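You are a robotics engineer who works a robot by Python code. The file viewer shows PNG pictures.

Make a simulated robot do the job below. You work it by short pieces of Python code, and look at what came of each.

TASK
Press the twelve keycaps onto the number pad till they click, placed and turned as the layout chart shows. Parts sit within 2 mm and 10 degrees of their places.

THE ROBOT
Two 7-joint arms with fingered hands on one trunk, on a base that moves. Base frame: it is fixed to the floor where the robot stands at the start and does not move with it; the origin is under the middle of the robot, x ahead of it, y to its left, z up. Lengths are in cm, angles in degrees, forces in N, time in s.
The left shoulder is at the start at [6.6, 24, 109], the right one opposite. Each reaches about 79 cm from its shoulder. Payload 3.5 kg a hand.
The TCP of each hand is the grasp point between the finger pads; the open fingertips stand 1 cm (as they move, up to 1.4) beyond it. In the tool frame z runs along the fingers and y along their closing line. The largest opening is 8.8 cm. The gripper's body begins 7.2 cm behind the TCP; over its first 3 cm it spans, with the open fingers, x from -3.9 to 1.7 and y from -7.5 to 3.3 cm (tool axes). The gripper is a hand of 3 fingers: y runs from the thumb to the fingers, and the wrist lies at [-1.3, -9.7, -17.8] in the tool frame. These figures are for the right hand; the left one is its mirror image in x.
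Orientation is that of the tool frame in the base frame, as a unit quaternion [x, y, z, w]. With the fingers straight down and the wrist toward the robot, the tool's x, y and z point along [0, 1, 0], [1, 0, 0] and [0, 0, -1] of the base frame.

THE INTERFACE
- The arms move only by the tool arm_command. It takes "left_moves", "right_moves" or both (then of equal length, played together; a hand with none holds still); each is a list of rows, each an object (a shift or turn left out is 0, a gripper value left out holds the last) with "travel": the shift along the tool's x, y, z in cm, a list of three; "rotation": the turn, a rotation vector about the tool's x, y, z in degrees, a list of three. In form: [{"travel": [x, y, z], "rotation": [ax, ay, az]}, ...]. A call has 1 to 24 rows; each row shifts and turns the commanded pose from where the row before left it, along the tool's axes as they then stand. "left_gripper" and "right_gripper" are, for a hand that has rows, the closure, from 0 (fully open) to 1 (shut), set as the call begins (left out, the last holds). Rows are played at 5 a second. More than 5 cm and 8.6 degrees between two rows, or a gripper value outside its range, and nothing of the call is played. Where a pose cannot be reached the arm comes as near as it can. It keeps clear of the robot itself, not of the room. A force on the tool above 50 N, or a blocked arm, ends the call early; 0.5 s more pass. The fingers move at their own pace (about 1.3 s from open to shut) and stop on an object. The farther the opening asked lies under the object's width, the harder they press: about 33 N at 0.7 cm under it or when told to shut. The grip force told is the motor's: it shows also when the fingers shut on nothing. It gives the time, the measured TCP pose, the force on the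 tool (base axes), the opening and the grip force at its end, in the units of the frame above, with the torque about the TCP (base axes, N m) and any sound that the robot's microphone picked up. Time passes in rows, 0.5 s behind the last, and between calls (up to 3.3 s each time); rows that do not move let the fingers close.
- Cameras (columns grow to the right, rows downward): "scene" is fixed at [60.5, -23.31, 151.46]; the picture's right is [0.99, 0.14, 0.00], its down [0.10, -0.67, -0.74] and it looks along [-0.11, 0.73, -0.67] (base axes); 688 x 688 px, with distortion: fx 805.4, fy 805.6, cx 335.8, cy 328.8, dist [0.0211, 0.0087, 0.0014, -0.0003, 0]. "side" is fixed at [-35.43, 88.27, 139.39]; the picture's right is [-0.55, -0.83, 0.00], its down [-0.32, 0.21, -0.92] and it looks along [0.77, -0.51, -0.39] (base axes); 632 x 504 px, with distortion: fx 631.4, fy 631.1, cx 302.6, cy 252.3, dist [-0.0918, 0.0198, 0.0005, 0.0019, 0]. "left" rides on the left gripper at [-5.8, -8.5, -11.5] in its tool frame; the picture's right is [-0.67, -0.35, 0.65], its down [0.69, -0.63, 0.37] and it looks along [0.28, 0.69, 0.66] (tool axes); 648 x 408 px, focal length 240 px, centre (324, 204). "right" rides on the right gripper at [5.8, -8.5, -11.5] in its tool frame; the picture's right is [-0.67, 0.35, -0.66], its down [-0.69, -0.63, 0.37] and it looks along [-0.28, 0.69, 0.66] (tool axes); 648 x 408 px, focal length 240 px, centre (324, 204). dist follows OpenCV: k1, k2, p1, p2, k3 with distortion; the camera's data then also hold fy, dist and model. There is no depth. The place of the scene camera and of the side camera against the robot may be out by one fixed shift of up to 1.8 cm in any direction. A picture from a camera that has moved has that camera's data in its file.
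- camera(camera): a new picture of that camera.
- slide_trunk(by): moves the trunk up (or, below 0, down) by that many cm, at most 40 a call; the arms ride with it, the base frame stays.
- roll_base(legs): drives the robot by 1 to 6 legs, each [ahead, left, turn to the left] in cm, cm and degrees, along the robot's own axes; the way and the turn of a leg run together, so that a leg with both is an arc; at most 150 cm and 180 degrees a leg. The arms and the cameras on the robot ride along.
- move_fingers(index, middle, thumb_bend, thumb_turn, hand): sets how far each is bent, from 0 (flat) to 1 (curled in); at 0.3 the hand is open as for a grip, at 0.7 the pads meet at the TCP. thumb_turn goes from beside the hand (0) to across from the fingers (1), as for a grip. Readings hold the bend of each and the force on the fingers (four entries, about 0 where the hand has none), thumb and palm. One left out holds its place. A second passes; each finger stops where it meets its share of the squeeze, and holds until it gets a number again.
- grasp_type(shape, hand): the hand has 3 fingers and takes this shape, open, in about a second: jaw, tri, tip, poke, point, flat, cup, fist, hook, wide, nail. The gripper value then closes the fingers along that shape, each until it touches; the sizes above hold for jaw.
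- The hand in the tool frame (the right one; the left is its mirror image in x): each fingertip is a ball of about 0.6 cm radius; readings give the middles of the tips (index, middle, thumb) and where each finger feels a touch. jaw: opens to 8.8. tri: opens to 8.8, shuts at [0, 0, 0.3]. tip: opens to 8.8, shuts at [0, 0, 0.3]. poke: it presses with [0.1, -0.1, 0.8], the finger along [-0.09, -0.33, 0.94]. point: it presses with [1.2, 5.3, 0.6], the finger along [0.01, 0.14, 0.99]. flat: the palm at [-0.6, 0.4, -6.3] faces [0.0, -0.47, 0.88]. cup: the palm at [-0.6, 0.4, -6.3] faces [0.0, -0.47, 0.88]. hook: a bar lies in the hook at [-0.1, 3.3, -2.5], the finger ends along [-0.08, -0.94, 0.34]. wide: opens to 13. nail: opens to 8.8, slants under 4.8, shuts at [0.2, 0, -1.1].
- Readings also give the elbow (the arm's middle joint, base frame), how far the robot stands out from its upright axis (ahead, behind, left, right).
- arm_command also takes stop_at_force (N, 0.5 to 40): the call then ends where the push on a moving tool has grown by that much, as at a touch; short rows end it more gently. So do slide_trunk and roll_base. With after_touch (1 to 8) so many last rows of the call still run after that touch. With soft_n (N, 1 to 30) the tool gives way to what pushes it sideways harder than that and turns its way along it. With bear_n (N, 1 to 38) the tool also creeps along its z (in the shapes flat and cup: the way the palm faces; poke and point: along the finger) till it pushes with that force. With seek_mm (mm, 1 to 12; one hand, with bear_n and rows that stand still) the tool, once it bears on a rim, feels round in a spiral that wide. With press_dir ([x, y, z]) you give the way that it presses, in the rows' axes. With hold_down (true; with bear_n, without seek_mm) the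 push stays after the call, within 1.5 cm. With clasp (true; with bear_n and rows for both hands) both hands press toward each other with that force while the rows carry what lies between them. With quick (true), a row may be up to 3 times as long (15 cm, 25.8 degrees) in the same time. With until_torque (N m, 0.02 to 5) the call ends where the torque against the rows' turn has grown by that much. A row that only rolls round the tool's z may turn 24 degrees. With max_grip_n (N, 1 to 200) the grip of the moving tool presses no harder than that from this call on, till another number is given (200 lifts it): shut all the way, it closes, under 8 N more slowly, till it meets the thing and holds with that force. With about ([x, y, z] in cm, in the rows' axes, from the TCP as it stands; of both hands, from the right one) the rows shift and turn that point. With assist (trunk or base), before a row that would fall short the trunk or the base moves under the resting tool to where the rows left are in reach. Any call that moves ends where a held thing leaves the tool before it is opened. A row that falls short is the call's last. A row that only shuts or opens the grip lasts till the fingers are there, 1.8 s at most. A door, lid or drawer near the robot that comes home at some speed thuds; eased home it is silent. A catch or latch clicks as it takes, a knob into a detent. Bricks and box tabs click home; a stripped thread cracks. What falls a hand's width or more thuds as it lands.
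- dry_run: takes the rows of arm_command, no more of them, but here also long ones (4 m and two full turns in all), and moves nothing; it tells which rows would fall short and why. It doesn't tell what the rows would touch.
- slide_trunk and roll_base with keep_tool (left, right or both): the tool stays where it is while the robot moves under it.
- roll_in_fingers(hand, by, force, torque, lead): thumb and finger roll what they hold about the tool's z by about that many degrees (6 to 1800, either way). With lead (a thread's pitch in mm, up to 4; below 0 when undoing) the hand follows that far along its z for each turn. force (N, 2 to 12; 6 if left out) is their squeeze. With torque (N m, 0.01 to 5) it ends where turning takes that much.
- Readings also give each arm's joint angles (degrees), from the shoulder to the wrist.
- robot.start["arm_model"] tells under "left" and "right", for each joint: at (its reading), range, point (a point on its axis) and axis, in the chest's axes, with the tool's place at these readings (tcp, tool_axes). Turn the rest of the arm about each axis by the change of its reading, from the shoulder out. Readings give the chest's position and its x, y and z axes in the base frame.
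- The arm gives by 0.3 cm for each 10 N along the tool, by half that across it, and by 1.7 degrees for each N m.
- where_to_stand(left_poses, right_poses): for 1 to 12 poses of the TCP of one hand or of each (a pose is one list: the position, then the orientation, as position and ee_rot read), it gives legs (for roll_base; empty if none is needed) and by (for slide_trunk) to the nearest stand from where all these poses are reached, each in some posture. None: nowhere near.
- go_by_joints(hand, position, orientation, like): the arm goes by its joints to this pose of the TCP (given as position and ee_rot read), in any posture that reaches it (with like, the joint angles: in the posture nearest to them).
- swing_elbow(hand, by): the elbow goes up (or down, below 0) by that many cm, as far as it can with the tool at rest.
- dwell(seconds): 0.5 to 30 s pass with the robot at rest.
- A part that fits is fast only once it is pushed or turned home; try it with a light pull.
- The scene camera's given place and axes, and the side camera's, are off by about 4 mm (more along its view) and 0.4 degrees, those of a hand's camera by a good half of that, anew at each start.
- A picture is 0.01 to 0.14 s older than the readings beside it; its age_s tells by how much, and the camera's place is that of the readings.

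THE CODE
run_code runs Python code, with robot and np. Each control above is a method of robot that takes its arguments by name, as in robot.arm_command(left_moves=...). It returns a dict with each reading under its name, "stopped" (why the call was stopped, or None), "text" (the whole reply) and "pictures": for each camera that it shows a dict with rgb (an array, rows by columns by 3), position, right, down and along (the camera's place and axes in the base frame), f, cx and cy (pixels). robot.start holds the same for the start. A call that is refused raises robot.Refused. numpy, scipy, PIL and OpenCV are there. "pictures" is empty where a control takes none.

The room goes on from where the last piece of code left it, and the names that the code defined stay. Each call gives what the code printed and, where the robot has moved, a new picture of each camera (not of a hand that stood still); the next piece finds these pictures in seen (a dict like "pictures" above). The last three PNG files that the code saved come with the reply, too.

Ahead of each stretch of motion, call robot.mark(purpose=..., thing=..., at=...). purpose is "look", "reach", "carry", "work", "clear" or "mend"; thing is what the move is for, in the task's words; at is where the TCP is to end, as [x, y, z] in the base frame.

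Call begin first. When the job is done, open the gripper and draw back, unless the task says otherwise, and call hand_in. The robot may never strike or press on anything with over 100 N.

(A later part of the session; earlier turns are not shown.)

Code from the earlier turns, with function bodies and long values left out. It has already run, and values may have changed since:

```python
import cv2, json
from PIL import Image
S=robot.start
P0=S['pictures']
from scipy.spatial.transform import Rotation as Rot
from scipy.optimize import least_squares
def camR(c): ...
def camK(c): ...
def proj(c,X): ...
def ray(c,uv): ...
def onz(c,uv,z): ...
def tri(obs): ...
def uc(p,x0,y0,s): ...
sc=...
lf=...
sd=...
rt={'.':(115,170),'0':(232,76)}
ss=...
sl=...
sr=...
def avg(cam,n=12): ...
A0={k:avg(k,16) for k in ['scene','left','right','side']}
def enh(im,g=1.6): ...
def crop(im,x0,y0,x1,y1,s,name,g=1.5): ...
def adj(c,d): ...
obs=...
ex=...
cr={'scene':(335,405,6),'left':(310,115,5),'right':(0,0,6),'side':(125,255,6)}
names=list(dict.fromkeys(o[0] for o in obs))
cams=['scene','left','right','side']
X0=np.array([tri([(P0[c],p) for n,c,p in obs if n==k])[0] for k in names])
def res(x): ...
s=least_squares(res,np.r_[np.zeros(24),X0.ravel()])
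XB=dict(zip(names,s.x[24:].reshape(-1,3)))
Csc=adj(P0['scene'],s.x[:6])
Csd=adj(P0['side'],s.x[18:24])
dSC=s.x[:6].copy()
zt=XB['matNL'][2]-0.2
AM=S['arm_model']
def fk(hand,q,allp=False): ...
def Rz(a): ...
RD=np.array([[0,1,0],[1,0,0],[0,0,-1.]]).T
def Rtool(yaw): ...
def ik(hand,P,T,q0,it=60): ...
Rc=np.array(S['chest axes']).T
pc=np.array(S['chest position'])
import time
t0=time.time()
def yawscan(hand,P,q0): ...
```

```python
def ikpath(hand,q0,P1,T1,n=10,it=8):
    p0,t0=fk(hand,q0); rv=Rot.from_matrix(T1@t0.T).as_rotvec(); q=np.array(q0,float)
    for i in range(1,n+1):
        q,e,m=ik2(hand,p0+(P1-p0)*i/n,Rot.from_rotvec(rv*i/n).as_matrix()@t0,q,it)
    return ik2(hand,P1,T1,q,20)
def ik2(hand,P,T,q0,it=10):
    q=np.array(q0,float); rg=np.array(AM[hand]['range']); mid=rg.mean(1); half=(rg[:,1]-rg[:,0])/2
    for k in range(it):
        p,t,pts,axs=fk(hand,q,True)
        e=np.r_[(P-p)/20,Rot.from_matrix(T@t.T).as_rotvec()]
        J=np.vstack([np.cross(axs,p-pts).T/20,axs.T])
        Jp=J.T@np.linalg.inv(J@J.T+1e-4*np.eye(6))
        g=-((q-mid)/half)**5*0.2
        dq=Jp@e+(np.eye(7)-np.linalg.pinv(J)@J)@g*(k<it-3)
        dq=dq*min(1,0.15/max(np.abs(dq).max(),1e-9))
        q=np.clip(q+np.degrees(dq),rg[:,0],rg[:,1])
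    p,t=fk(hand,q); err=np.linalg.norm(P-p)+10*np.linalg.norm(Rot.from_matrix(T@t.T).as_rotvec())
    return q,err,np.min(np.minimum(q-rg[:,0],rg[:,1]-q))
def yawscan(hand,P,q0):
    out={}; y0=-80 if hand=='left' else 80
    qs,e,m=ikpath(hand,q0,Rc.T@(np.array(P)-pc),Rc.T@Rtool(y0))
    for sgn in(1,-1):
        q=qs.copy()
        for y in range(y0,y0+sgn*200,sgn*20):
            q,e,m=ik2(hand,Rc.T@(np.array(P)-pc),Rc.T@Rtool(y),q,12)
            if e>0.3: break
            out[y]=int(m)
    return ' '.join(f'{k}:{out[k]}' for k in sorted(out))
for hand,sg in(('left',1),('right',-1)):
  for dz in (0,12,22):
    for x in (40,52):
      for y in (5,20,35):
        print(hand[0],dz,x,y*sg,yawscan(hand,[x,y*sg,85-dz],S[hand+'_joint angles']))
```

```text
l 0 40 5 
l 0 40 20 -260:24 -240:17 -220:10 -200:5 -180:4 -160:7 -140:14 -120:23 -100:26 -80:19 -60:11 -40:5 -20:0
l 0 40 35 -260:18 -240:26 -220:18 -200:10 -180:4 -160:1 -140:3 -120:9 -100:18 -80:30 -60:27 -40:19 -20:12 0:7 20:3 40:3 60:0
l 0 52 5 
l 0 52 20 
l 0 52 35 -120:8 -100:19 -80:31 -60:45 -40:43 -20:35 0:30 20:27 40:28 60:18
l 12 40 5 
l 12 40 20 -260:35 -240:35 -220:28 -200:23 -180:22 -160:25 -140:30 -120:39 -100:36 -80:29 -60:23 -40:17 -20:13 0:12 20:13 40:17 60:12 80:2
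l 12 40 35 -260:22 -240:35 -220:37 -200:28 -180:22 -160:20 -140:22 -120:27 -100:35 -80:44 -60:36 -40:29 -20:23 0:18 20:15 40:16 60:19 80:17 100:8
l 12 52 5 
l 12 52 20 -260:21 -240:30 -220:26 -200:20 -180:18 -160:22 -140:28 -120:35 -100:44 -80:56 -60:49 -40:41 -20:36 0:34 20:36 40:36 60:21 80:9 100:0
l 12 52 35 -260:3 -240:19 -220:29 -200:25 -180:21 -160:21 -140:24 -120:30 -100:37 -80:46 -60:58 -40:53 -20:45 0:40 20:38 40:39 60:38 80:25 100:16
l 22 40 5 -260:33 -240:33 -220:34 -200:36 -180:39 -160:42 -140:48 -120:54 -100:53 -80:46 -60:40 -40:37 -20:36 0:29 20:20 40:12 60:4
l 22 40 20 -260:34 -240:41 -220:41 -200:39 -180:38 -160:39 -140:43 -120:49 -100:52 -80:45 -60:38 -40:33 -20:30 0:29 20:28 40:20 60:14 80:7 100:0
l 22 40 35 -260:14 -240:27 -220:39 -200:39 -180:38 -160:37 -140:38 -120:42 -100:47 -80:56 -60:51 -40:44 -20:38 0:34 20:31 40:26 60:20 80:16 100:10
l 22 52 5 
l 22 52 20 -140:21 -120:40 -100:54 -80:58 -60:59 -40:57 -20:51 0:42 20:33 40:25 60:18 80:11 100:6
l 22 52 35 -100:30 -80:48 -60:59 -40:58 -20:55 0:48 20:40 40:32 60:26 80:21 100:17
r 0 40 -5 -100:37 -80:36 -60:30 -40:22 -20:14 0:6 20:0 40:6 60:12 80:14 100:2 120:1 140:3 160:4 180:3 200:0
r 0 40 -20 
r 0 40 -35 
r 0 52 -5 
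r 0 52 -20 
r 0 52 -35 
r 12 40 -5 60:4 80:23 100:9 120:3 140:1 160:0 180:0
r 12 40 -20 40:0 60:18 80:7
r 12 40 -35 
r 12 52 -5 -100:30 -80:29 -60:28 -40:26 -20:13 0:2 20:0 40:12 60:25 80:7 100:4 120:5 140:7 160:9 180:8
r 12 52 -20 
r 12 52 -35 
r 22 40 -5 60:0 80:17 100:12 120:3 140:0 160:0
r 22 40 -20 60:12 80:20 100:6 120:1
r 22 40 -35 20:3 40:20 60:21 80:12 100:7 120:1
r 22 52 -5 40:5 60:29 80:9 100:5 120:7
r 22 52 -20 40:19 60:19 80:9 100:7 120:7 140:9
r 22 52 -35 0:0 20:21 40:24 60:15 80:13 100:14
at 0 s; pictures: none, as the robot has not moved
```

```python
from scipy.special import erf
from scipy.spatial import ConvexHull
def capverts(pos,R,dims):
    wb,wt,h=dims; sq=np.array([[1,1],[-1,1],[-1,-1],[1,-1]])/2
    V=np.r_[np.c_[sq*wt,np.zeros(4)],np.c_[sq*wb,-h*np.ones(4)]]
    return V@R.T+pos   # pos = middle of the top face
def sdpoly(poly,uv):
    poly=np.array(poly); e=np.roll(poly,-1,0)-poly
    ar=np.sum(poly[:,0]*np.roll(poly[:,1],-1)-poly[:,1]*np.roll(poly[:,0],-1))
    n=np.c_[-e[:,1],e[:,0]]*np.sign(ar); n/=np.linalg.norm(n,axis=1)[:,None]+1e-9
    return uv@n.T-np.sum(n*poly,1)
def cov(poly,uv,sg): return np.prod(0.5+0.5*erf(sdpoly(poly,uv)/(sg*1.4142)),1)
FACES=[[0,1,2,3],[0,4,5,1],[1,5,6,2],[2,6,7,3],[3,7,4,0]]
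def capbasis(c,V,uv,sg):
    p=proj(c,V); cen=V.mean(0); B=[]
    hull=cov(p[ConvexHull(p).vertices],uv,sg); tot=0
    for f in FACES:
        n=np.cross(V[f[1]]-V[f[0]],V[f[2]]-V[f[0]]); n*=np.sign(n@(V[f].mean(0)-cen)); 
        if n@(np.array(c['position'])-V[f].mean(0))>0: B.append(cov(p[f],uv,sg))
        else: B.append(np.zeros(len(uv)))
    B=np.array(B).T; B=(B+1e-9)/(B+1e-9).sum(1)[:,None]*hull[:,None]
    return np.c_[B,1-hull]
def capness(im,k=0.42): return im[...,0]-k*im[...,2]
def patch(c,V,m=3,inner=1.3,others=[]):
    p=proj(c,V); H,W=c['rgb'].shape[:2]
    x0,y0=np.maximum(np.floor(p.min(0)-m-1),0).astype(int); x1,y1=np.minimum(np.ceil(p.max(0)+m+1),[W-1,H-1]).astype(int)
    uv=np.stack(np.meshgrid(np.arange(x0,x1+1),np.arange(y0,y1+1)),-1).reshape(-1,2)
    keep=(sdpoly(p[ConvexHull(p).vertices],uv).min(1)>-m)&(sdpoly(p[:4],uv).min(1)<inner)
    for Vo in others:
        po=proj(c,Vo); keep&=sdpoly(po[ConvexHull(po).vertices],uv).min(1)<-1.5
    return uv[keep]
def capres(c,V,uv,val,sg):
    B=capbasis(c,V,uv.astype(float),sg); co=np.linalg.solve(B.T@B+1e-3*np.eye(6),B.T@val)
    return B@co-val
head0={'4':190,'3':55,'00':72,'1':175,'7':275,'A':8,'5':20,'8':178,'2':170,'B':210,'.':8,'0':305}
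Csc=adj(A0['scene'],dSC); 
caps={k:np.r_[onz(Csc,uc(sc[k],235,285,5),81.6)[0],head0[k]] for k in sc}
dims=np.array([1.8,1.5,1.0]); sg=0.75; keys=list(caps)
ch=capness(Csc['rgb'])
for rep in range(3):
    VV={k:capverts(caps[k][:3],Rz(caps[k][3]),dims) for k in keys}
    UV={k:patch(Csc,VV[k],others=[VV[j] for j in keys if j!=k]) for k in keys}
    def f(x):
        return np.concatenate([capres(Csc,capverts(np.r_[x[4+3*i:6+3*i],81.6],Rz(x[6+3*i]),x[:3]),UV[k],ch[UV[k][:,1],UV[k][:,0]],x[3]) for i,k in enumerate(keys)])
    s=least_squares(f,np.r_[dims,sg,np.concatenate([caps[k][[0,1,3]] for k in keys])],loss='soft_l1',f_scale=4,x_scale=np.r_[.1,.1,.1,.1,[.1,.1,5]*12],max_nfev=15)
    dims=s.x[:3]; sg=s.x[3]
    for i,k in enumerate(keys): caps[k][[0,1,3]]=s.x[4+3*i:7+3*i]
    print(dims,sg,np.sqrt(np.mean(s.fun**2)))
for k in keys: print(k,caps[k])
def overlay(c,box,s,name,Vs=[],pts=[],g=1.5):
    x0,y0,x1,y1=box
    im=enh(cv2.resize(c['rgb'][y0:y1,x0:x1].astype(np.float32),None,fx=s,fy=s,interpolation=cv2.INTER_CUBIC),g).copy()
    T=lambda p:tuple(np.round(((p-[x0,y0]+.5)*s-.5)*16).astype(int))
    for V in Vs:
        p=proj(c,V)
        for a,b in [(0,1),(1,2),(2,3),(3,0),(4,5),(5,6),(6,7),(7,4),(0,4),(1,5),(2,6),(3,7)]: cv2.line(im,T(p[a]),T(p[b]),(255,60,60) if a<4 and b<4 else (60,255,60),1,cv2.LINE_AA,4)
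    for X in pts: cv2.circle(im,T(proj(c,X)[0]),40,(255,255,0),-1,cv2.LINE_AA,4)
    if name: Image.fromarray(im).save(name)
    return im
_=overlay(Csc,(250,305,450,425),7,'a.png',[capverts(caps[k][:3],Rz(caps[k][3]),dims) for k in keys])
```

```text
[1.86  1.661 0.829] 0.841861173940226 4.255604137844176
[1.852 1.655 0.827] 0.831987899475202 3.852137448932215
[1.852 1.656 0.827] 0.8314854855432438 3.859614460492098
4 [ 44.562  52.065  81.6   194.587]
3 [41.475 47.281 81.6   61.179]
00 [51.355 52.221 81.6   72.603]
1 [ 52.815  48.779  81.6   175.14 ]
7 [ 57.826  51.609  81.6   272.118]
A [61.581 48.076 81.6    9.805]
5 [58.195 45.799 81.6   18.254]
8 [ 55.151  44.513  81.6   176.16 ]
2 [ 47.838  45.745  81.6   171.247]
B [ 46.324  40.36   81.6   211.331]
. [52.775 39.271 81.6    8.392]
0 [ 56.319  41.034  81.6   307.658]
at 0 s; pictures: a.png
```

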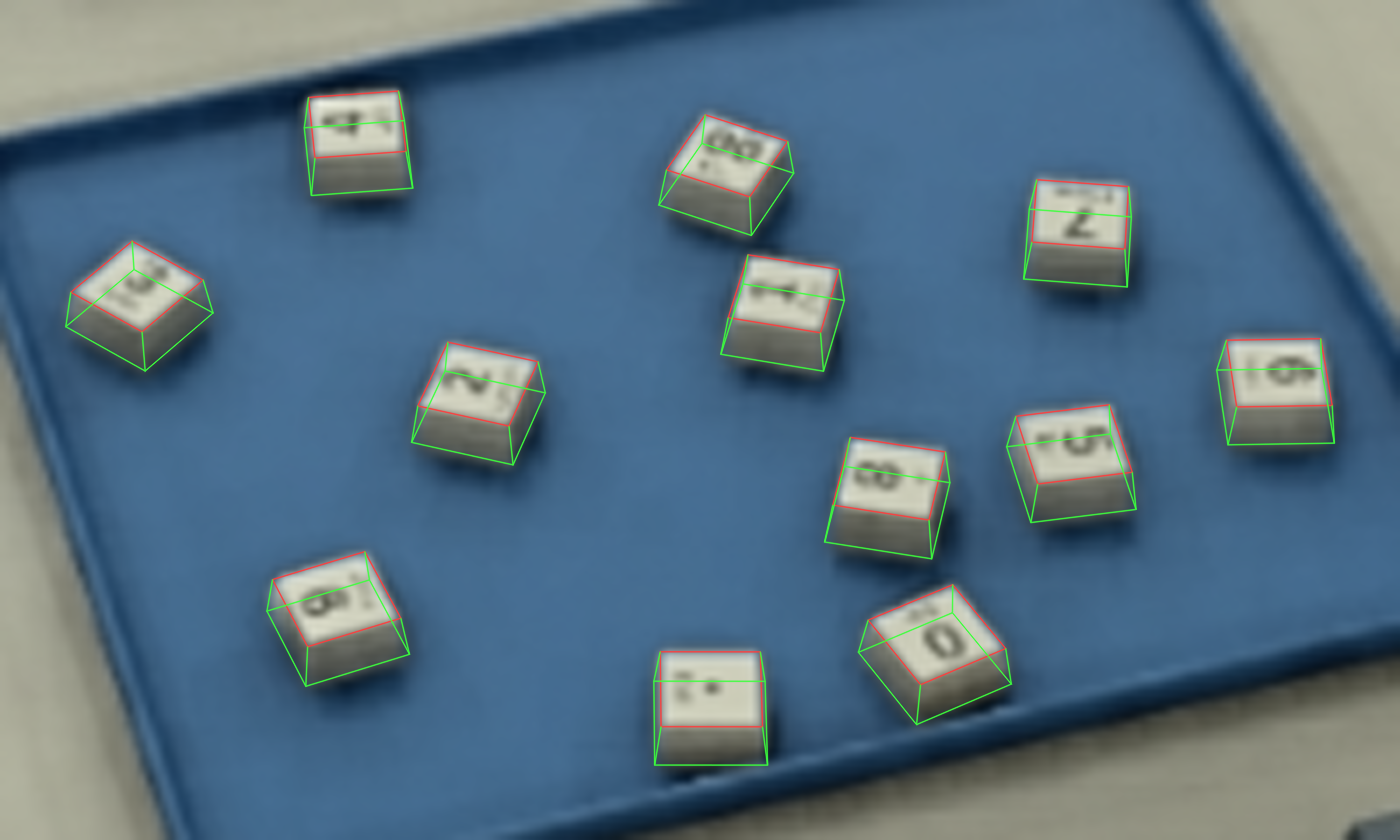

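```python
caps['6']=caps.pop('A'); caps['9']=caps.pop('B')
LAY={'7':(0,0),'8':(0,1),'9':(0,2),'4':(1,0),'5':(1,1),'6':(1,2),'1':(2,0),'2':(2,1),'3':(2,2),'0':(3,0),'00':(3,1),'.':(3,2)}
def grid(x,rc): return np.r_[x[:2],x[2]]+Rz(x[3])@np.array([(1.5-rc[0])*1.905,(1-rc[1])*1.905,0])
s=least_squares(lambda x:np.concatenate([grid(x,k)-XB[k] for k in ss]),[60.6,31.3,83.6,24]); PAD=s.x; print(PAD,np.abs(s.fun).max())
wrap=lambda a:(a+180)%360-180
for k in LAY: print(k,round(wrap(PAD[3]-caps[k][3])),end='; ')
print()
uh=Rz(PAD[3])[:,0]; vh=Rz(PAD[3])[:,1]
plan={'5':(-90,None),'4':(-180,None),'6':(0,None),'7':(-90,None),'1':(-90,None),'0':(-90,None),'00':(0,None),'.':(0,None),'8':(-180,None),'2':(-180,None),'9':(0,176),'3':(-90,None)}
def poses():
    L=[]
    for k,(py,r) in plan.items():
        r=wrap(PAD[3]-caps[k][3]) if r is None else r
        L.append((k,caps[k][:3],PAD[3]+py-r)); L.append((k+'p',grid(PAD,LAY[k])+[0,0,3],PAD[3]+py))
    return L
def evalstand(u,v,hd,dz,verbose=False):
    b=u*uh+v*vh; Rw=Rz(hd)@Rc; pw=b+Rz(hd)@(pc+[0,0,dz]); out=[]
    q0,e,m=ikpath('left',S['left_joint angles'],Rw.T@(np.array([55,40,86.])-pw),Rw.T@Rtool(hd-70),6,5)
    for k,P,y in poses():
        q=q0
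        for t in np.linspace(0,1,5)[1:]:
            q,e,m=ik2('left',Rw.T@(np.array([55,40,86.])*(1-t)+P*t-pw),Rw.T@Rtool((hd-70)*(1-t)+y*t),q,7 if t<1 else 14)
        out.append((m if e<0.2 else -1,k))
        if verbose: print(k,round(y),round(m),round(e,2),np.round(q))
    return sorted(out)[:3]
t0=time.time()
for hd in (12,24):
  for dz in (12,20):
    for u in (14,20):
      for v in (-12,-20):
        print(hd,dz,u,v,[(int(a),b) for a,b in evalstand(u,v,hd,dz)])
print(time.time()-t0)
```

```text
[60.651 31.313 83.66  24.542] 0.07843808964305765
7 112; 8 -152; 9 173; 4 -170; 5 6; 6 15; 1 -151; 2 -147; 3 -37; 0 77; 00 -48; . 16; 
12 12 14 -12 [(-1, '7'), (14, '4p'), (15, '8p')]
12 12 14 -20 [(-1, '7'), (14, '8p'), (14, '4p')]
12 12 20 -12 [(11, '00p'), (12, '.p'), (16, '8p')]
12 12 20 -20 [(10, '.p'), (11, '00p'), (16, '8p')]
12 20 14 -12 [(-1, '7'), (19, '8p'), (21, '0')]
12 20 14 -20 [(-1, '0'), (-1, '5'), (-1, '7')]
12 20 20 -12 [(20, '1'), (23, '00p'), (24, '.p')]
12 20 20 -20 [(-1, '7'), (22, '.p'), (23, '00p')]
24 12 14 -12 [(-1, '7'), (-1, '8p'), (10, '0')]
24 12 14 -20 [(-1, '0'), (-1, '5'), (-1, '7')]
24 12 20 -12 [(15, '8p'), (15, '4p'), (16, '2p')]
24 12 20 -20 [(-1, '7'), (14, '8p'), (15, '4p')]
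24 20 14 -12 [(-1, '0'), (-1, '2p'), (-1, '4p')]
24 20 14 -20 [(-1, '0'), (-1, '4p'), (-1, '5')]
24 20 20 -12 [(-1, '7'), (26, '1'), (28, '8p')]
24 20 20 -20 [(-1, '7'), (13, '5'), (25, '8p')]
13.792982339859009
at 0 s; pictures: none, as the robot has not moved
```

```python
for hd in (6,15,24):
  for dz in (18,24):
    for u in (20,23):
      for v in (-12,-6):
        print(hd,dz,u,v,np.round((u*uh+v*vh)[:2],1),[(int(a),b) for a,b in evalstand(u,v,hd,dz)])
print(robot.where_to_stand(left_poses=[list(map(float,np.r_[P,Rot.from_matrix(Rtool(y)).as_quat()])) for k,P,y in poses()[:12]]))
```

```text
6 18 20 -12 [23.2 -2.6] [(16, '00p'), (17, '.p'), (19, '1')]
6 18 20 -6 [20.7  2.8] [(17, '1'), (19, '00p'), (20, '.p')]
6 18 23 -12 [25.9 -1.4] [(12, '00p'), (13, '.p'), (15, '1')]
6 18 23 -6 [23.4  4.1] [(14, '1'), (15, '00p'), (16, '.p')]
6 24 20 -12 [23.2 -2.6] [(13, '1'), (14, '7'), (20, '00')]
6 24 20 -6 [20.7  2.8] [(11, '1'), (17, '00'), (20, '.p')]
6 24 23 -12 [25.9 -1.4] [(10, '1'), (16, '00'), (19, '.p')]
6 24 23 -6 [23.4  4.1] [(8, '1'), (14, '00'), (18, '.p')]
15 18 20 -12 [23.2 -2.6] [(22, '00p'), (23, '.p'), (24, '1')]
15 18 20 -6 [20.7  2.8] [(22, '1'), (25, '00p'), (27, '.p')]
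15 18 23 -12 [25.9 -1.4] [(17, '00p'), (18, '.p'), (20, '1')]
15 18 23 -6 [23.4  4.1] [(19, '1'), (21, '00p'), (22, '.p')]
15 24 20 -12 [23.2 -2.6] [(-1, '7'), (18, '1'), (25, '00')]
15 24 20 -6 [20.7  2.8] [(-1, '7'), (16, '1'), (23, '00')]
15 24 23 -12 [25.9 -1.4] [(15, '1'), (17, '7'), (21, '00')]
15 24 23 -6 [23.4  4.1] [(13, '1'), (20, '00'), (22, '.p')]
24 18 20 -12 [23.2 -2.6] [(-1, '7'), (27, '2p'), (27, '8p')]
24 18 20 -6 [20.7  2.8] [(-1, '7'), (25, '8p'), (26, '1')]
24 18 23 -12 [25.9 -1.4] [(23, '00p'), (24, '.p'), (26, '1')]
24 18 23 -6 [23.4  4.1] [(23, '1'), (27, '00p'), (28, '4p')]
24 24 20 -12 [23.2 -2.6] [(-1, '0'), (-1, '7'), (-1, '8p')]
24 24 20 -6 [20.7  2.8] [(-1, '0'), (-1, '7'), (-1, '8p')]
24 24 23 -12 [25.9 -1.4] [(-1, '7'), (19, '1'), (27, '00')]
24 24 23 -6 [23.4  4.1] [(-1, '7'), (18, '1'), (23, '8p')]
{'stopped': None, 'text': 'legs: [[22.5, 0.0, 0.0]]\nby: 0.0', 'legs': [[22.5, 0.0, 0.0]], 'by': 0.0, 'pictures': {}}
at 0 s; pictures: scene, side
```

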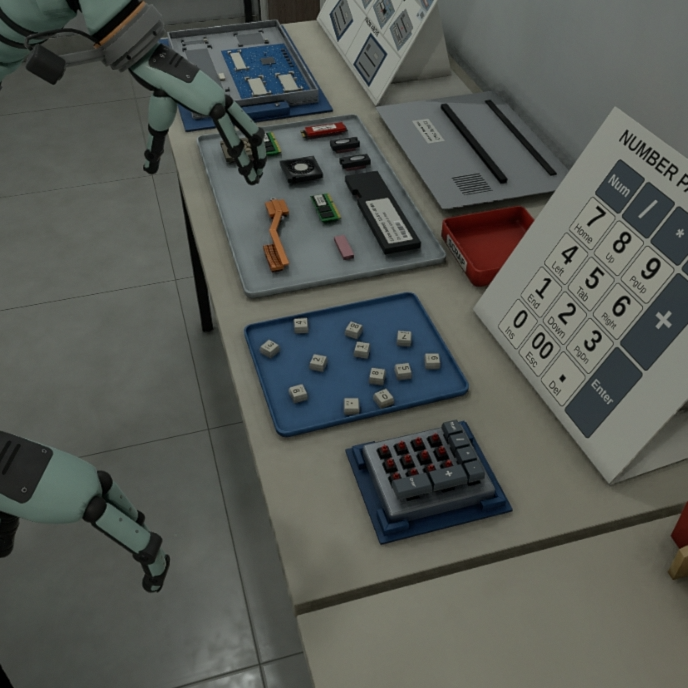

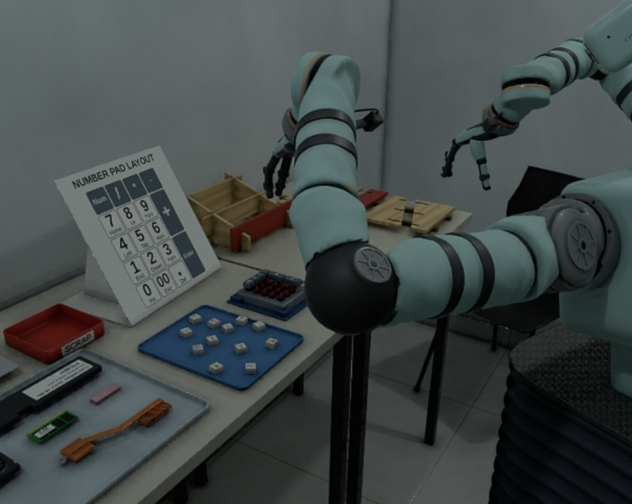

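```python
from scipy.spatial.transform import Slerp
ST={'last':S}
def pose(hand='left',r=None):
    r=r or ST['last']; return np.array(r[hand+'_position'],float),Rot.from_quat(r[hand+'_ee_rot']).as_matrix()
def mkrows(P,R,way,n=None,step=4.0,astep=7.5):
    rows=[]
    for (P1,R1,*m) in way:
        P1=np.array(P1,float); rv=Rot.from_matrix(R.T@R1).as_rotvec()
        k=m[0] if m else max(1,int(np.ceil(max(np.linalg.norm(P1-P)/step,np.degrees(np.linalg.norm(rv))/astep))))
        d=(P1-P)/k
        for i in range(k):
            rows.append({'travel':[float(a) for a in R.T@d],'rotation':[float(a) for a in np.degrees(rv/k)]})
            R=R@Rot.from_rotvec(rv/k).as_matrix()
        P=P1
    return rows
Pr,Rr=pose('right')
for tgt,yw in (([24,-30,104],0),([22,-38,104],-30),([26,-30,100],-40),([18,-40,100],-60)):
    q,e,m=ikpath('right',S['right_joint angles'],Rc.T@(np.array(tgt)-pc),Rc.T@Rtool(yw))
    pts=fk('right',q,True)[2]@Rc.T+pc
    w=(pts+[0,0,18])@Rz(15).T+[20.7,2.8,0]
    print(tgt,yw,np.round(q),round(e,2),round(m),'elbow',w[3],'wrist',w[5])
    print(robot.dry_run(right_moves=mkrows(Pr,Rr,[(tgt,Rtool(yw))]))['text'])
q,e,m=ikpath('left',S['left_joint angles'],Rc.T@(np.array([32,33,85.])-pc),Rc.T@Rtool(-50)); print(q,e,m,fk('left',q,True)[2][3]@Rc.T+pc)
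```

```text
[24, -30, 104] 0 [ 127.  147.  -70.  144.  -95.   94. -167.] 12.91 0 elbow [ 28.553 -46.517 130.558] wrist [ 46.498 -30.112 145.861]
right hand would fall short: row 4, 5, 6, 7, 8, 9, 10 (row 4: joint 4 at its end (1 is at the shoulder); short by 2.1 cm and 0.0 degrees; the last pose is in reach with the trunk moved by -10.0 cm; with assist the robot looks for a place from which the rows are in reach)
right fingertips at the last pose, as now bent (base frame): [[28.8, -29.5, 103.8], [28.9, -30.9, 103.7], [18.9, -30.0, 103.9]]
[22, -38, 104] -30 [ 122.  147.  -69.  144. -112.  107. -157.] 9.69 0 elbow [ 28.    -46.286 131.849] wrist [ 47.463 -29.94  145.241]
right hand would fall short: row 4, 5, 6, 7, 8, 9, 10, 11, 12 (row 4: joint 4 at its end (1 is at the shoulder); short by 1.1 cm and 1.0 degrees; the last pose is in reach with the trunk moved by -10.0 cm; with assist the robot looks for a place from which the rows are in reach)
right fingertips at the last pose, as now bent (base frame): [[26.4, -40.0, 103.8], [25.8, -41.3, 103.7], [17.6, -35.5, 103.9]]
[26, -30, 100] -40 [ 119.  135.  -74.  144. -126.  117. -118.] 19.28 0 elbow [ 33.996 -46.828 134.761] wrist [ 51.888 -26.251 143.806]
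right hand would fall short: row 4, 5, 6, 7, 8, 9 (row 4: joint 4, 5 at its end (1 is at the shoulder); short by 1.9 cm and 2.0 degrees; the last pose is in reach with the trunk moved by -15.0 cm; with assist the robot looks for a place from which the rows are in reach)
right fingertips at the last pose, as now bent (base frame): [[30.0, -32.8, 99.8], [29.2, -33.9, 99.7], [22.1, -26.8, 99.9]]
[18, -40, 100] -60 [ 114.  147.  -73.  144. -129.  117. -133.] 14.23 0 elbow [ 27.531 -45.919 133.641] wrist [ 49.84  -30.283 142.762]
right hand would fall short: row 4, 5, 6, 7, 8, 9, 10, 11, 12, 13 (row 4: joint 4 at its end (1 is at the shoulder); short by 1.0 cm and 1.0 degrees; the last pose is in reach with the trunk moved by -15.0 cm; with assist the robot looks for a place from which the rows are in reach)
right fingertips at the last pose, as now bent (base frame): [[20.8, -44.0, 99.8], [19.6, -44.8, 99.7], [15.4, -35.7, 99.9]]
[-18.409  64.096  26.389 136.134 109.323 -79.42   -2.026] 1.4163993999525626e-14 7.86584655294692 [ 0.36  51.592 98.094]
at 0 s; pictures: scene, side
```

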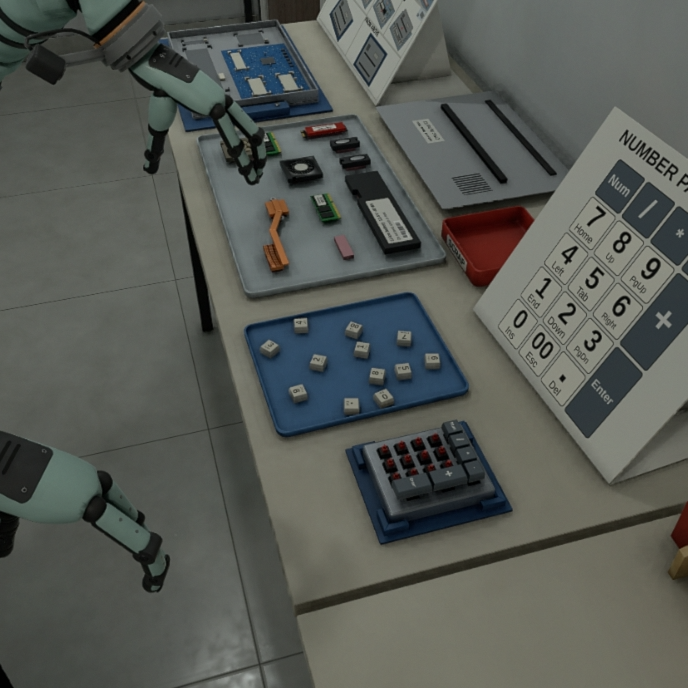

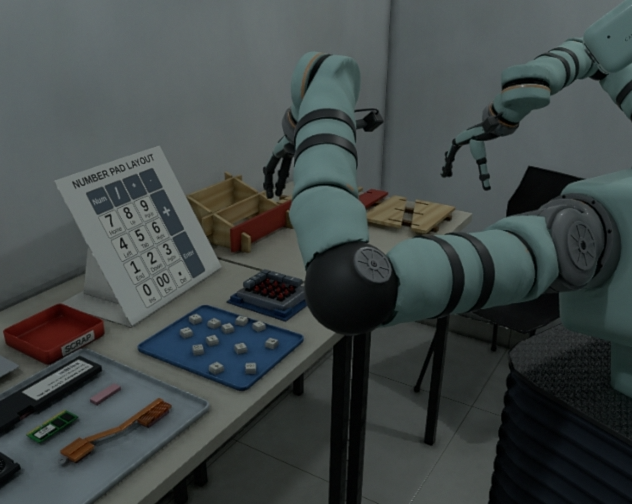

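```python
def rec(r,show=True):
    ST['last']=r
    if show: print(r['text'] if show=='all' else {k:r.get(k) for k in ['stopped','t','left_position','left_ft_force','left_grip_width','left_grip_force']},'yaw',round(yawof(pose()[1]),2))
    return r
def yawof(R): return np.degrees(np.arctan2(R[1,1],R[0,1]))
robot.mark(purpose='reach',thing='keycaps on the tray',at=[46.6,52.6,109.7])
r=rec(robot.roll_base(legs=[[21,0,15]]),'all')
if not r['stopped']:
    A1={k:avg(k,8) for k in ['left','right']}
    r=rec(robot.slide_trunk(by=18,keep_tool='both'),'all')
```

```text
t: 2.3
left_position: [46.89, 52.47, 109.57]
left_ee_rot: [0.61, 0.793, -0.001, 0.0]
left_ft_force: [0.6, 0.1, 0.2]
left_torque: [0.02, 0.0, 0.03]
left_grip_width: 8.74
left_grip_force: 0.1
left_shape: jaw
left_bend: [0.3, 0.3, 0.3, 0.97]
left_finger forces: [0.1, 0.0, 0.0, 0.0, 0.1, 0.0]
left_fingertips: [[-0.47, 4.92, 0.2], [0.9, 4.96, 0.32], [-0.08, -5.0, 0.13]]
left_joint angles: [-15.3, 90.9, 65.3, 121.3, 129.4, -108.6, 64.4]
left_elbow: [13.59, 56.9, 112.21]
right_position: [59.47, 15.27, 106.21]
right_ee_rot: [0.61, 0.793, -0.001, 0.0]
right_ft_force: [0.8, 0.0, 0.0]
right_torque: [0.02, -0.03, 0.0]
right_grip_width: 8.75
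right_grip_force: 0.1
right_shape: jaw
right_bend: [0.3, 0.3, 0.3, 0.97]
right_finger forces: [0.0, 0.0, 0.0, 0.1, 0.0, 0.1]
right_fingertips: [[0.52, 4.87, 0.2], [-0.87, 5.04, 0.28], [-0.01, -4.97, 0.16]]
right_joint angles: [130.5, 42.7, -78.7, 120.1, -129.4, 108.4, -108.4]
right_elbow: [60.94, -15.01, 127.83]
trunk travel left (down, up): [-17.5, 28.0]
robot x, y, heading: [21.13, 2.99, 14.6]
stands out: [46.8, 25.4, 60.9, 33.1]
chest position: [24.27, 3.94, 109.39]
chest axes: [[0.9455, 0.251, -0.2075], [-0.2569, 0.9664, -0.0017], [0.2002, 0.0549, 0.9782]] yaw 14.86
t: 5.7
left_position: [46.83, 52.52, 109.55]
left_ee_rot: [0.609, 0.793, -0.001, 0.0]
left_ft_force: [1.1, -0.8, 0.0]
left_torque: [-0.03, 0.0, 0.01]
left_grip_width: 8.74
left_grip_force: 0.0
left_shape: jaw
left_bend: [0.3, 0.3, 0.3, 0.97]
left_finger forces: [0.0, 0.0, 0.0, 0.0, 0.0, 0.1]
left_fingertips: [[-0.47, 4.92, 0.2], [0.9, 4.96, 0.32], [-0.08, -5.0, 0.13]]
left_joint angles: [-11.5, 83.5, 15.6, 124.8, 88.5, -75.4, 54.4]
left_elbow: [8.81, 55.53, 125.02]
right_position: [59.4, 15.21, 106.06]
right_ee_rot: [0.61, 0.793, -0.002, 0.0]
right_ft_force: [-0.5, 0.2, 0.6]
right_torque: [0.01, 0.0, -0.03]
right_grip_width: 8.75
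right_grip_force: 0.2
right_shape: jaw
right_bend: [0.3, 0.3, 0.3, 0.97]
right_finger forces: [0.0, 0.1, 0.1, 0.0, 0.0, 0.0]
right_fingertips: [[0.52, 4.87, 0.2], [-0.87, 5.04, 0.28], [-0.01, -4.97, 0.16]]
right_joint angles: [101.6, 29.8, -96.4, 114.7, -151.1, 92.8, -92.9]
right_elbow: [59.92, -13.34, 135.57]
trunk travel left (down, up): [-35.5, 10.0]
robot x, y, heading: [21.11, 2.98, 14.6]
stands out: [46.9, 25.4, 61.0, 31.9]
chest position: [19.02, 2.38, 127.84]
chest axes: [[0.966, 0.2567, -0.0304], [-0.2569, 0.9664, -0.0017], [0.0289, 0.0094, 0.9995]] yaw 14.95
at 6 s; pictures: scene, right, left, side
```

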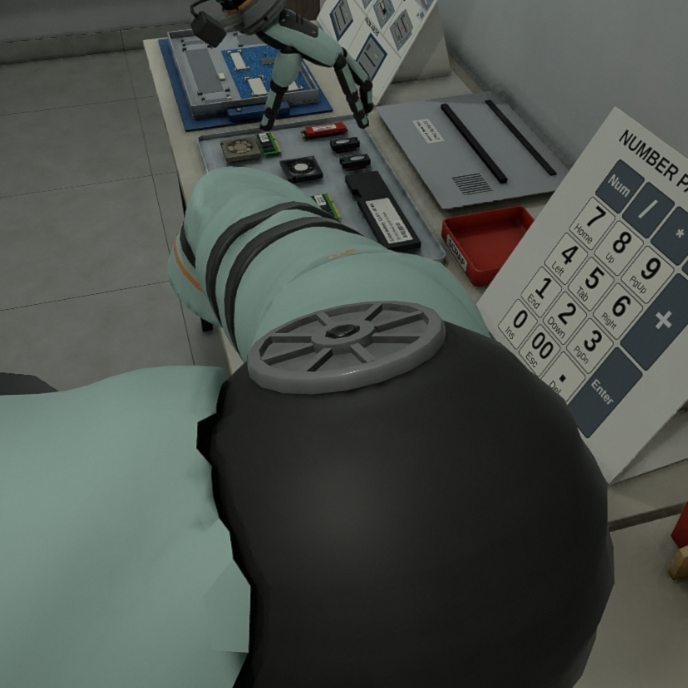

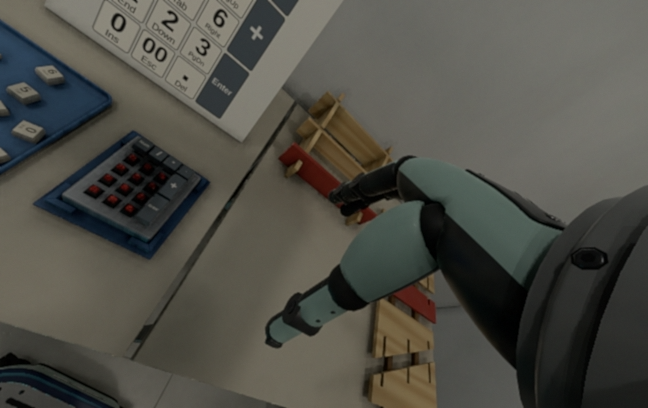

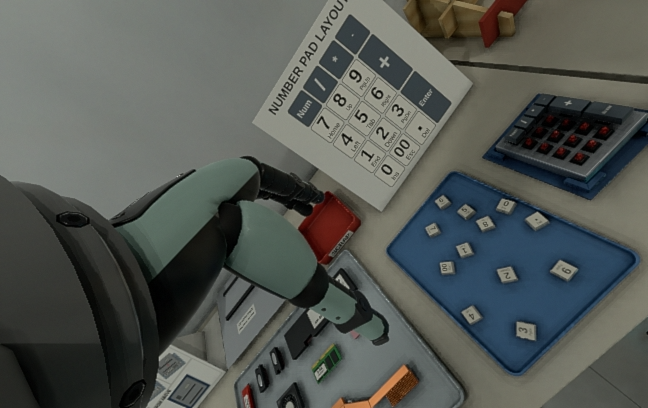

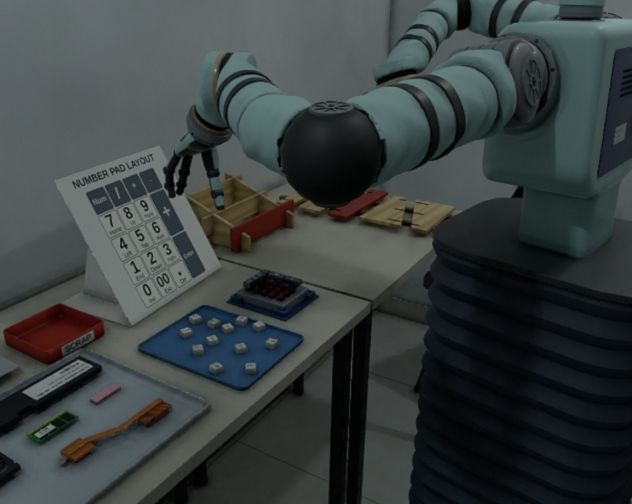

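```python
A2={k:avg(k,12) for k in ['left','right']}
crop(A2['left']['rgb'],410,180,600,350,7,'a.png')
def chest(r=None):
    r=r or ST['last']; R=np.array(r['chest axes']).T; u,s_,vt=np.linalg.svd(R); return np.array(r['chest position']),u@vt
pw,Rw=chest()
def evalnow(off=np.zeros(3)):
    q0,e,m=ikpath('left',ST['last']['left_joint angles'],Rw.T@(np.array([55,40,86.])-pw-off),Rw.T@Rtool(-55),6,5)
    for k,P,y in poses():
        q=q0
        for t in np.linspace(0,1,5)[1:]:
            q,e,m=ik2('left',Rw.T@(np.array([55,40,86.])*(1-t)+P*t-pw-off),Rw.T@Rtool(-55*(1-t)+y*t),q,7 if t<1 else 14)
        print(k,round(y),round(m),round(e,2),np.round(q))
evalnow()
Pr,Rr=pose('right')
for tgt,yw in (([52,-16,100],15),([48,-20,98],15),([44,-24,96],0),([48,-20,98],-20)):
    q,e,m=ikpath('right',ST['last']['right_joint angles'],Rw.T@(np.array(tgt)-pw),Rw.T@Rtool(yw))
    w=fk('right',q,True)[2]@Rw.T+pw
    print(tgt,yw,np.round(q),round(e,2),round(m),'elbow',w[3],'wrist',w[5])
    print(robot.dry_run(right_moves=mkrows(Pr,Rr,[(tgt,Rtool(yw))]))['text'])
```

```text
5 -72 44 0.0 [ 34.  35. -19.  46. 109. -94. -70.]
5p -65 57 0.0 [ 32.  34. -31.  77.  99. -81. -38.]
4 15 44 0.0 [-12.  42.  -4. 100.  50. -53.  22.]
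4p -155 28 0.0 [  59.   18.  -48.   31.  124. -136. -101.]
6 10 57 0.0 [ 18.  34. -17.  76.  47. -56.  23.]
6p 25 36 0.0 [ 16.  13. -24.  98.  21. -91.  67.]
7 -178 2 8.03 [  61.   23.  -44.    4.  105. -122. -138.]
7p -65 57 0.0 [ 34.  34. -29.  71. 102. -83. -42.]
1 85 26 0.0 [ 11.   3.   7.  89.  -1. -99.  97.]
1p -65 61 0.0 [ 28.  38. -31.  83. 100. -80. -37.]
0 -142 26 0.0 [  50.   24.  -38.   28.  114. -127. -108.]
0p -65 56 0.0 [ 25.  39. -31.  88.  99. -79. -35.]
00 73 35 0.0 [  6.  12.   5.  92.   8. -90.  84.]
00p 25 37 0.0 [  9.  14. -23. 107.  21. -93.  66.]
. 8 41 0.0 [ -1.  29. -16. 103.  35. -66.  34.]
.p 25 35 0.0 [ 10.  12. -25. 105.  19. -94.  68.]
8 -4 53 0.0 [  7.  39. -18.  91.  56. -56.  12.]
8p -155 16 1.43 [  63.   12.  -42.   18.  115. -133. -107.]
2 -9 44 0.0 [ -5.  46. -14. 100.  63. -52.   1.]
2p -155 31 0.0 [  57.   21.  -53.   42.  129. -133.  -94.]
9 -151 39 0.0 [  35.   45.  -53.   73.  125. -121.  -98.]
9p 25 36 0.0 [ 19.  13. -23.  94.  22. -89.  66.]
3 -29 46 0.0 [-12.  52. -10.  98.  91. -53. -35.]
3p -65 57 0.0 [ 31.  34. -34.  82.  96. -79. -34.]
[52, -16, 100] 15 [ 113.   65. -147.  144. -164.   84.  -54.] 14.57 0 elbow [ 55.571 -31.154 141.826] wrist [ 50.572 -15.238 118.437]
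right hand would fall short: row 5, 6, 7, 8, 9 (row 5: joint 4, 5 at its end (1 is at the shoulder); short by 2.3 cm and 0.0 degrees; the last pose is in reach with the trunk moved by 5.0 cm; with assist the robot looks for a place from which the rows are in reach)
right fingertips at the last pose, as now bent (base frame): [[56.6, -14.3, 100.0], [57.1, -15.7, 99.9], [47.2, -17.4, 100.1]]
[48, -20, 98] 15 [ 115.  -23. -147.  144. -164.  102.   39.] 22.34 0 elbow [ 44.99    7.715 130.727] wrist [ 34.218  -8.413 109.533]
right hand would fall short: row 5, 6, 7, 8, 9, 10 (row 5: joint 4, 5 at its end (1 is at the shoulder); short by 3.3 cm and 0.0 degrees; the last pose is in reach with the trunk moved by 5.0 cm; with assist the robot looks for a place from which the rows are in reach)
right fingertips at the last pose, as now bent (base frame): [[52.6, -18.4, 98.0], [53.1, -19.7, 97.9], [43.2, -21.4, 98.1]]
[44, -24, 96] 0 [ 104.  -23. -147.  144. -164.  103.   59.] 25.45 0 elbow [ 46.342   6.651 126.25 ] wrist [ 31.002  -9.698 108.284]
right hand would fall short: row 5, 6, 7, 8, 9, 10, 11 (row 5: joint 4, 5 at its end (1 is at the shoulder); short by 3.4 cm and 1.0 degrees; the last pose is in reach with the trunk moved by 5.0 cm; with assist the robot looks for a place from which the rows are in reach)
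right fingertips at the last pose, as now bent (base frame): [[48.9, -23.6, 96.0], [49.0, -25.0, 95.9], [39.0, -24.1, 96.1]]
[48, -20, 98] -20 [ 115.    6. -147.  144. -164.   89.   23.] 17.75 0 elbow [ 54.535  -1.947 137.483] wrist [ 40.803  -7.008 112.761]
right hand would fall short: row 5, 6, 7, 8, 9, 10 (row 5: joint 4 at its end (1 is at the shoulder); short by 0.6 cm and 1.0 degrees; the last pose is in reach with the trunk moved by -35.0 cm; with assist the robot looks for a place from which the rows are in reach)
right fingertips at the last pose, as now bent (base frame): [[52.8, -21.3, 98.0], [52.4, -22.6, 97.9], [43.3, -18.4, 98.1]]
at 6 s; pictures: scene, side, a.png
```

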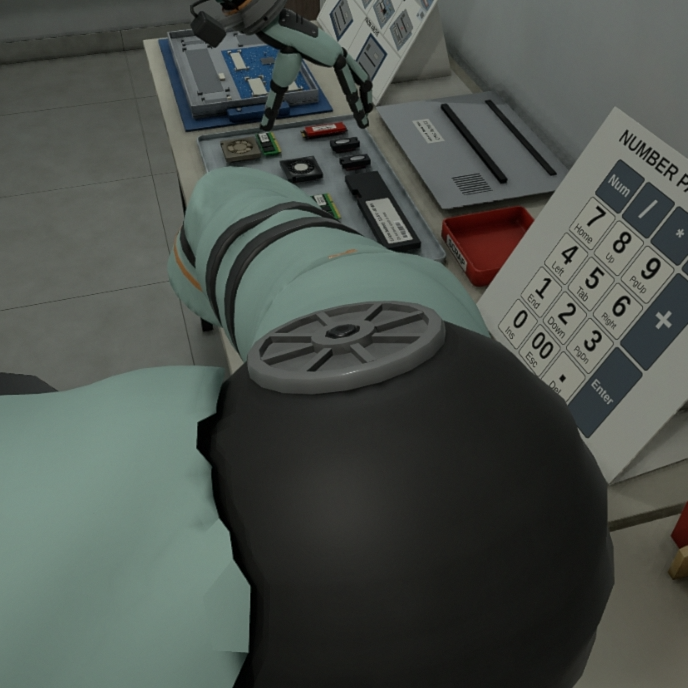

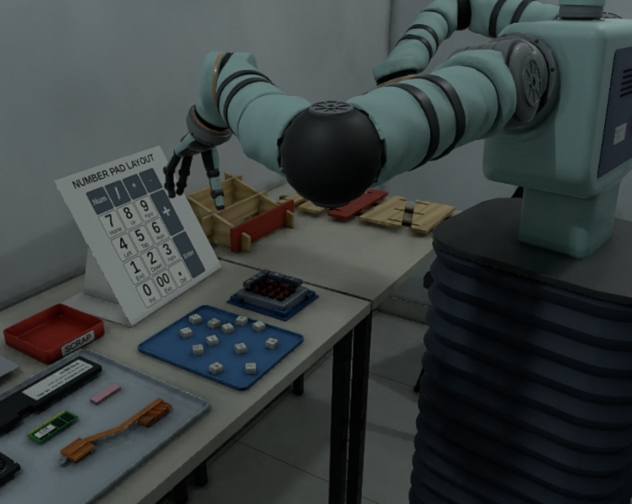

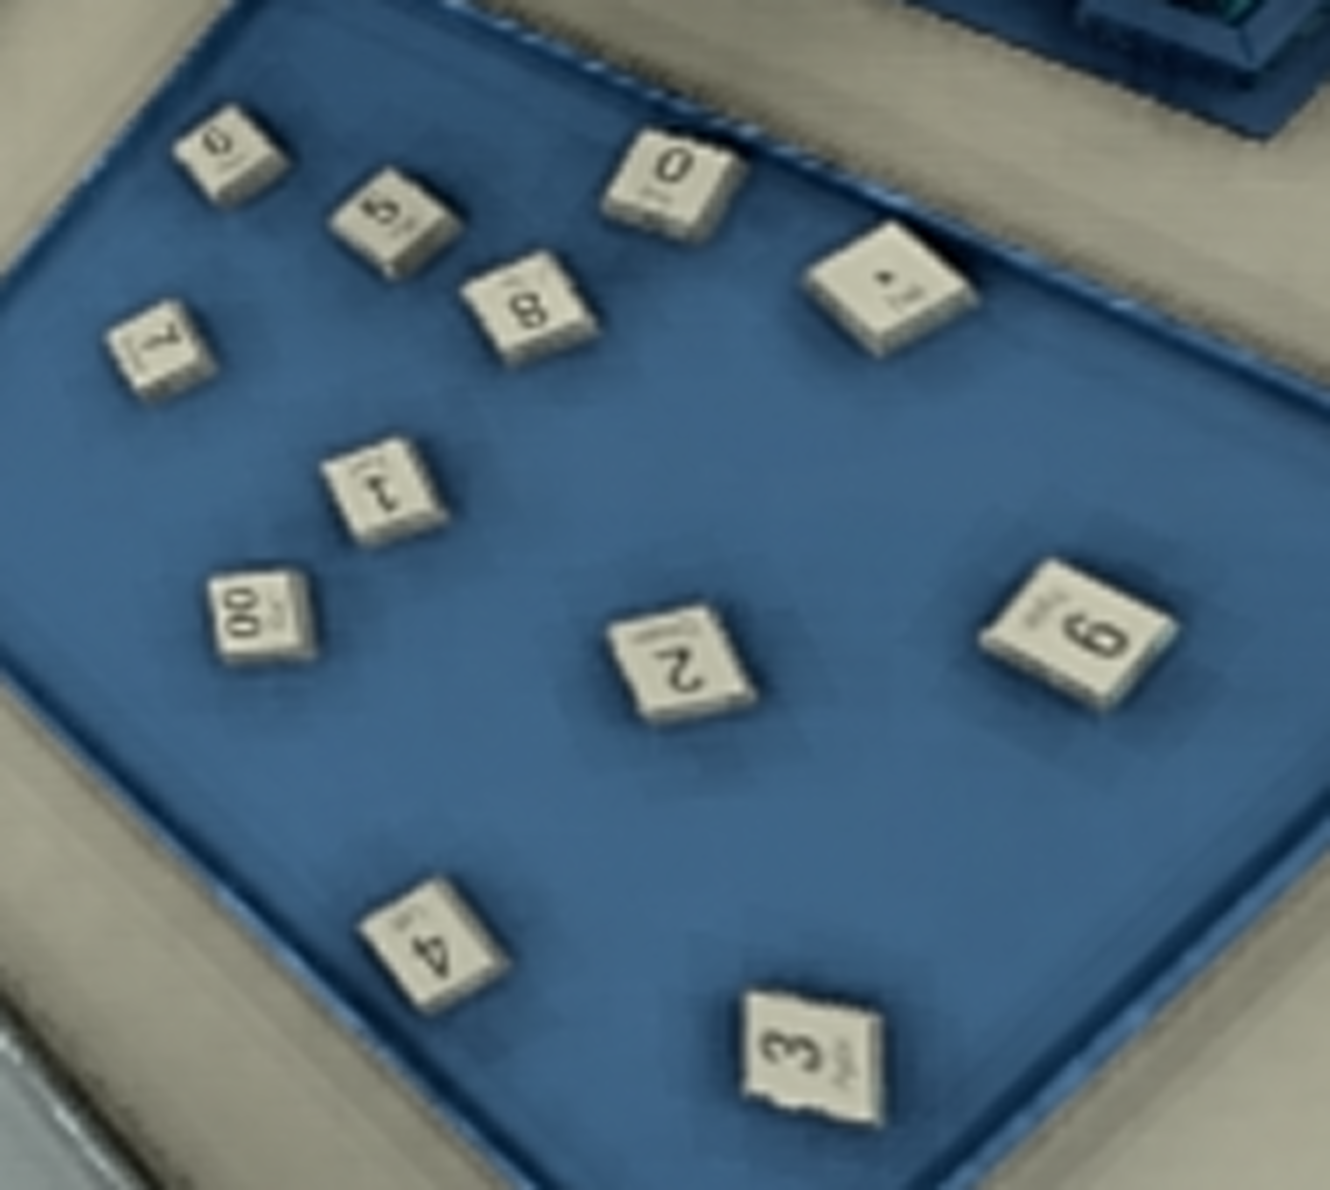

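```python
qr0=np.array(ST['last']['right_joint angles'])
for tgt,yw in (([54,-16,94],55),([50,-20,92],45),([56,-12,96],65)):
    q,e,m=ik2('right',Rw.T@(np.array(tgt)-pw),Rw.T@Rtool(yw),[0,40,-10,110,-90,70,0],60)
    print(tgt,yw,np.round(q),round(e,2),round(m))
    for t in np.linspace(0,1,6):
        p,T,pts,_=fk('right',qr0*(1-t)+q*t,True); w=pts@Rw.T+pw
        print('   tcp',Rw@p+pw,'elbow',w[3],'wrist',w[5])
```

```text
[54, -16, 94] 55 [ -19.   41.    0.  137. -153.   83.  140.] 0.0 7
   tcp [ 59.289  15.038 106.248] elbow [ 59.699 -13.104 135.801] wrist [ 50.25   11.342 124.032]
   tcp [ 53.696  18.683 105.235] elbow [ 60.43  -17.932 124.333] wrist [ 50.165   8.846 122.625]
   tcp [ 55.576  16.745 105.671] elbow [ 56.53  -23.945 114.14 ] wrist [ 52.464   3.684 120.881]
   tcp [ 59.125   8.373 102.42 ] elbow [ 48.619 -30.371 106.916] wrist [ 54.544  -4.348 117.547]
   tcp [58.615 -3.663 97.208] elbow [ 38.004 -36.336 103.988] wrist [ 53.803 -14.408 113.731]
   tcp [ 54. -16.  94.] elbow [ 26.56  -40.998 106.017] wrist [ 49.484 -24.668 111.78 ]
[50, -20, 92] 45 [ -34.   29.    9.  140. -157.   81.  134.] 0.0 4
   tcp [ 59.289  15.038 106.248] elbow [ 59.699 -13.104 135.801] wrist [ 50.25   11.342 124.032]
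   tcp [ 51.252  19.761 104.966] elbow [ 60.04  -17.282 122.517] wrist [ 48.94    9.213 122.142]
   tcp [ 52.649  18.591 106.279] elbow [ 54.626 -22.911 110.88 ] wrist [ 50.952   3.992 120.265]
   tcp [ 57.212   9.758 102.755] elbow [ 44.333 -28.952 103.18 ] wrist [ 52.916  -4.82  116.194]
   tcp [56.794 -4.424 96.05 ] elbow [ 31.018 -34.223 101.173] wrist [ 50.946 -16.262 111.453]
   tcp [ 50. -20.  92.] elbow [ 17.378 -37.597 105.633] wrist [ 44.047 -27.753 109.779]
[56, -12, 96] 65 [  -6.   48.   -8.  134. -147.   84.  142.] 0.0 10
   tcp [ 59.289  15.038 106.248] elbow [ 59.699 -13.104 135.801] wrist [ 50.25   11.342 124.032]
   tcp [ 55.137  17.905 105.453] elbow [ 60.652 -18.149 125.849] wrist [ 50.865   8.715 123.029]
   tcp [ 57.081  15.719 105.59 ] elbow [ 57.849 -24.15  116.899] wrist [ 53.281   3.824 121.581]
   tcp [ 59.998   8.109 102.807] elbow [ 51.75  -30.514 110.228] wrist [ 55.495  -3.385 118.908]
   tcp [59.498 -2.128 98.611] elbow [ 43.305 -36.574 106.843] wrist [ 55.636 -12.216 115.785]
   tcp [ 56. -12.  96.] elbow [ 33.87  -41.689 107.277] wrist [ 53.058 -21.321 113.78 ]
at 6 s; pictures: none, as the robot has not moved
```

```python
tgt=[55,-14,95]; q,e,m=ik2('right',Rw.T@(np.array(tgt)-pw),Rw.T@Rtool(60),[0,40,-10,110,-90,70,0],60); print(q,e,m)
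robot.mark(purpose='clear',thing='right arm out of the way of the number pad',at=tgt)
r=rec(robot.go_by_joints(hand='right',position=tgt,orientation=[float(a) for a in Rot.from_matrix(Rtool(60)).as_quat()],like=[float(a) for a in q]))
print(r['right_position'],r['right_joint angles'],r['chest position'])
robot.mark(purpose='reach',thing='keycap 5',at=[58.2,45.8,81.4])
r=rec(robot.grasp_type(shape='tip',hand='left'),'all')
```

```text
[ -12.868   44.995   -3.862  135.628 -150.246   83.911  141.113] 5.807588922881027e-14 8.37225980534842
{'stopped': None, 't': 9.9, 'left_position': [46.9, 52.31, 109.6], 'left_ft_force': [-0.6, -1.1, -1.0], 'left_grip_width': 8.74, 'left_grip_force': 0.0} yaw 14.86
[54.94, -13.9, 95.03] [-13.4, 43.6, -3.0, 135.8, -150.9, 85.0, 139.5] [18.8, 2.27, 127.92]
t: 10.8
left_position: [46.9, 52.31, 109.6]
left_ee_rot: [0.61, 0.793, -0.001, 0.0]
left_ft_force: [-0.2, 0.0, -0.7]
left_torque: [0.01, 0.01, -0.01]
left_grip_width: 8.8
left_grip_force: 0.0
left_shape: tip
left_bend: [0.31, 0.9, 0.33, 0.97]
left_finger forces: [0.0, 0.0, 0.0, 0.1, 0.1, 0.0]
left_fingertips: [[0.04, 4.88, 0.18], [0.77, -0.32, -3.58], [-0.08, -5.0, 0.13]]
left_joint angles: [-11.3, 83.4, 15.2, 124.5, 88.4, -75.2, 54.1]
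left_elbow: [8.58, 55.48, 124.75]
right_position: [54.95, -13.9, 95.01]
right_ee_rot: [0.259, 0.966, 0.001, 0.001]
right_ft_force: [-0.2, -0.2, -0.2]
right_torque: [-0.01, 0.01, 0.01]
right_grip_width: 8.75
right_grip_force: 0.1
right_shape: jaw
right_bend: [0.3, 0.3, 0.3, 0.97]
right_finger forces: [0.0, 0.1, 0.0, 0.1, 0.0, 0.0]
right_fingertips: [[0.52, 4.87, 0.2], [-0.87, 5.04, 0.28], [-0.01, -4.97, 0.16]]
right_joint angles: [-13.4, 43.6, -3.0, 135.8, -150.9, 85.0, 139.5]
right_elbow: [29.68, -41.17, 106.44]
trunk travel left (down, up): [-35.5, 10.0]
robot x, y, heading: [21.11, 2.98, 14.6]
stands out: [43.5, 25.4, 60.9, 52.2]
chest position: [18.8, 2.27, 127.92]
chest axes: [[0.966, 0.2568, -0.0286], [-0.2569, 0.9664, -0.0005], [0.0275, 0.0078, 0.9996]] yaw 14.86
at 11 s; pictures: scene, right, side
```

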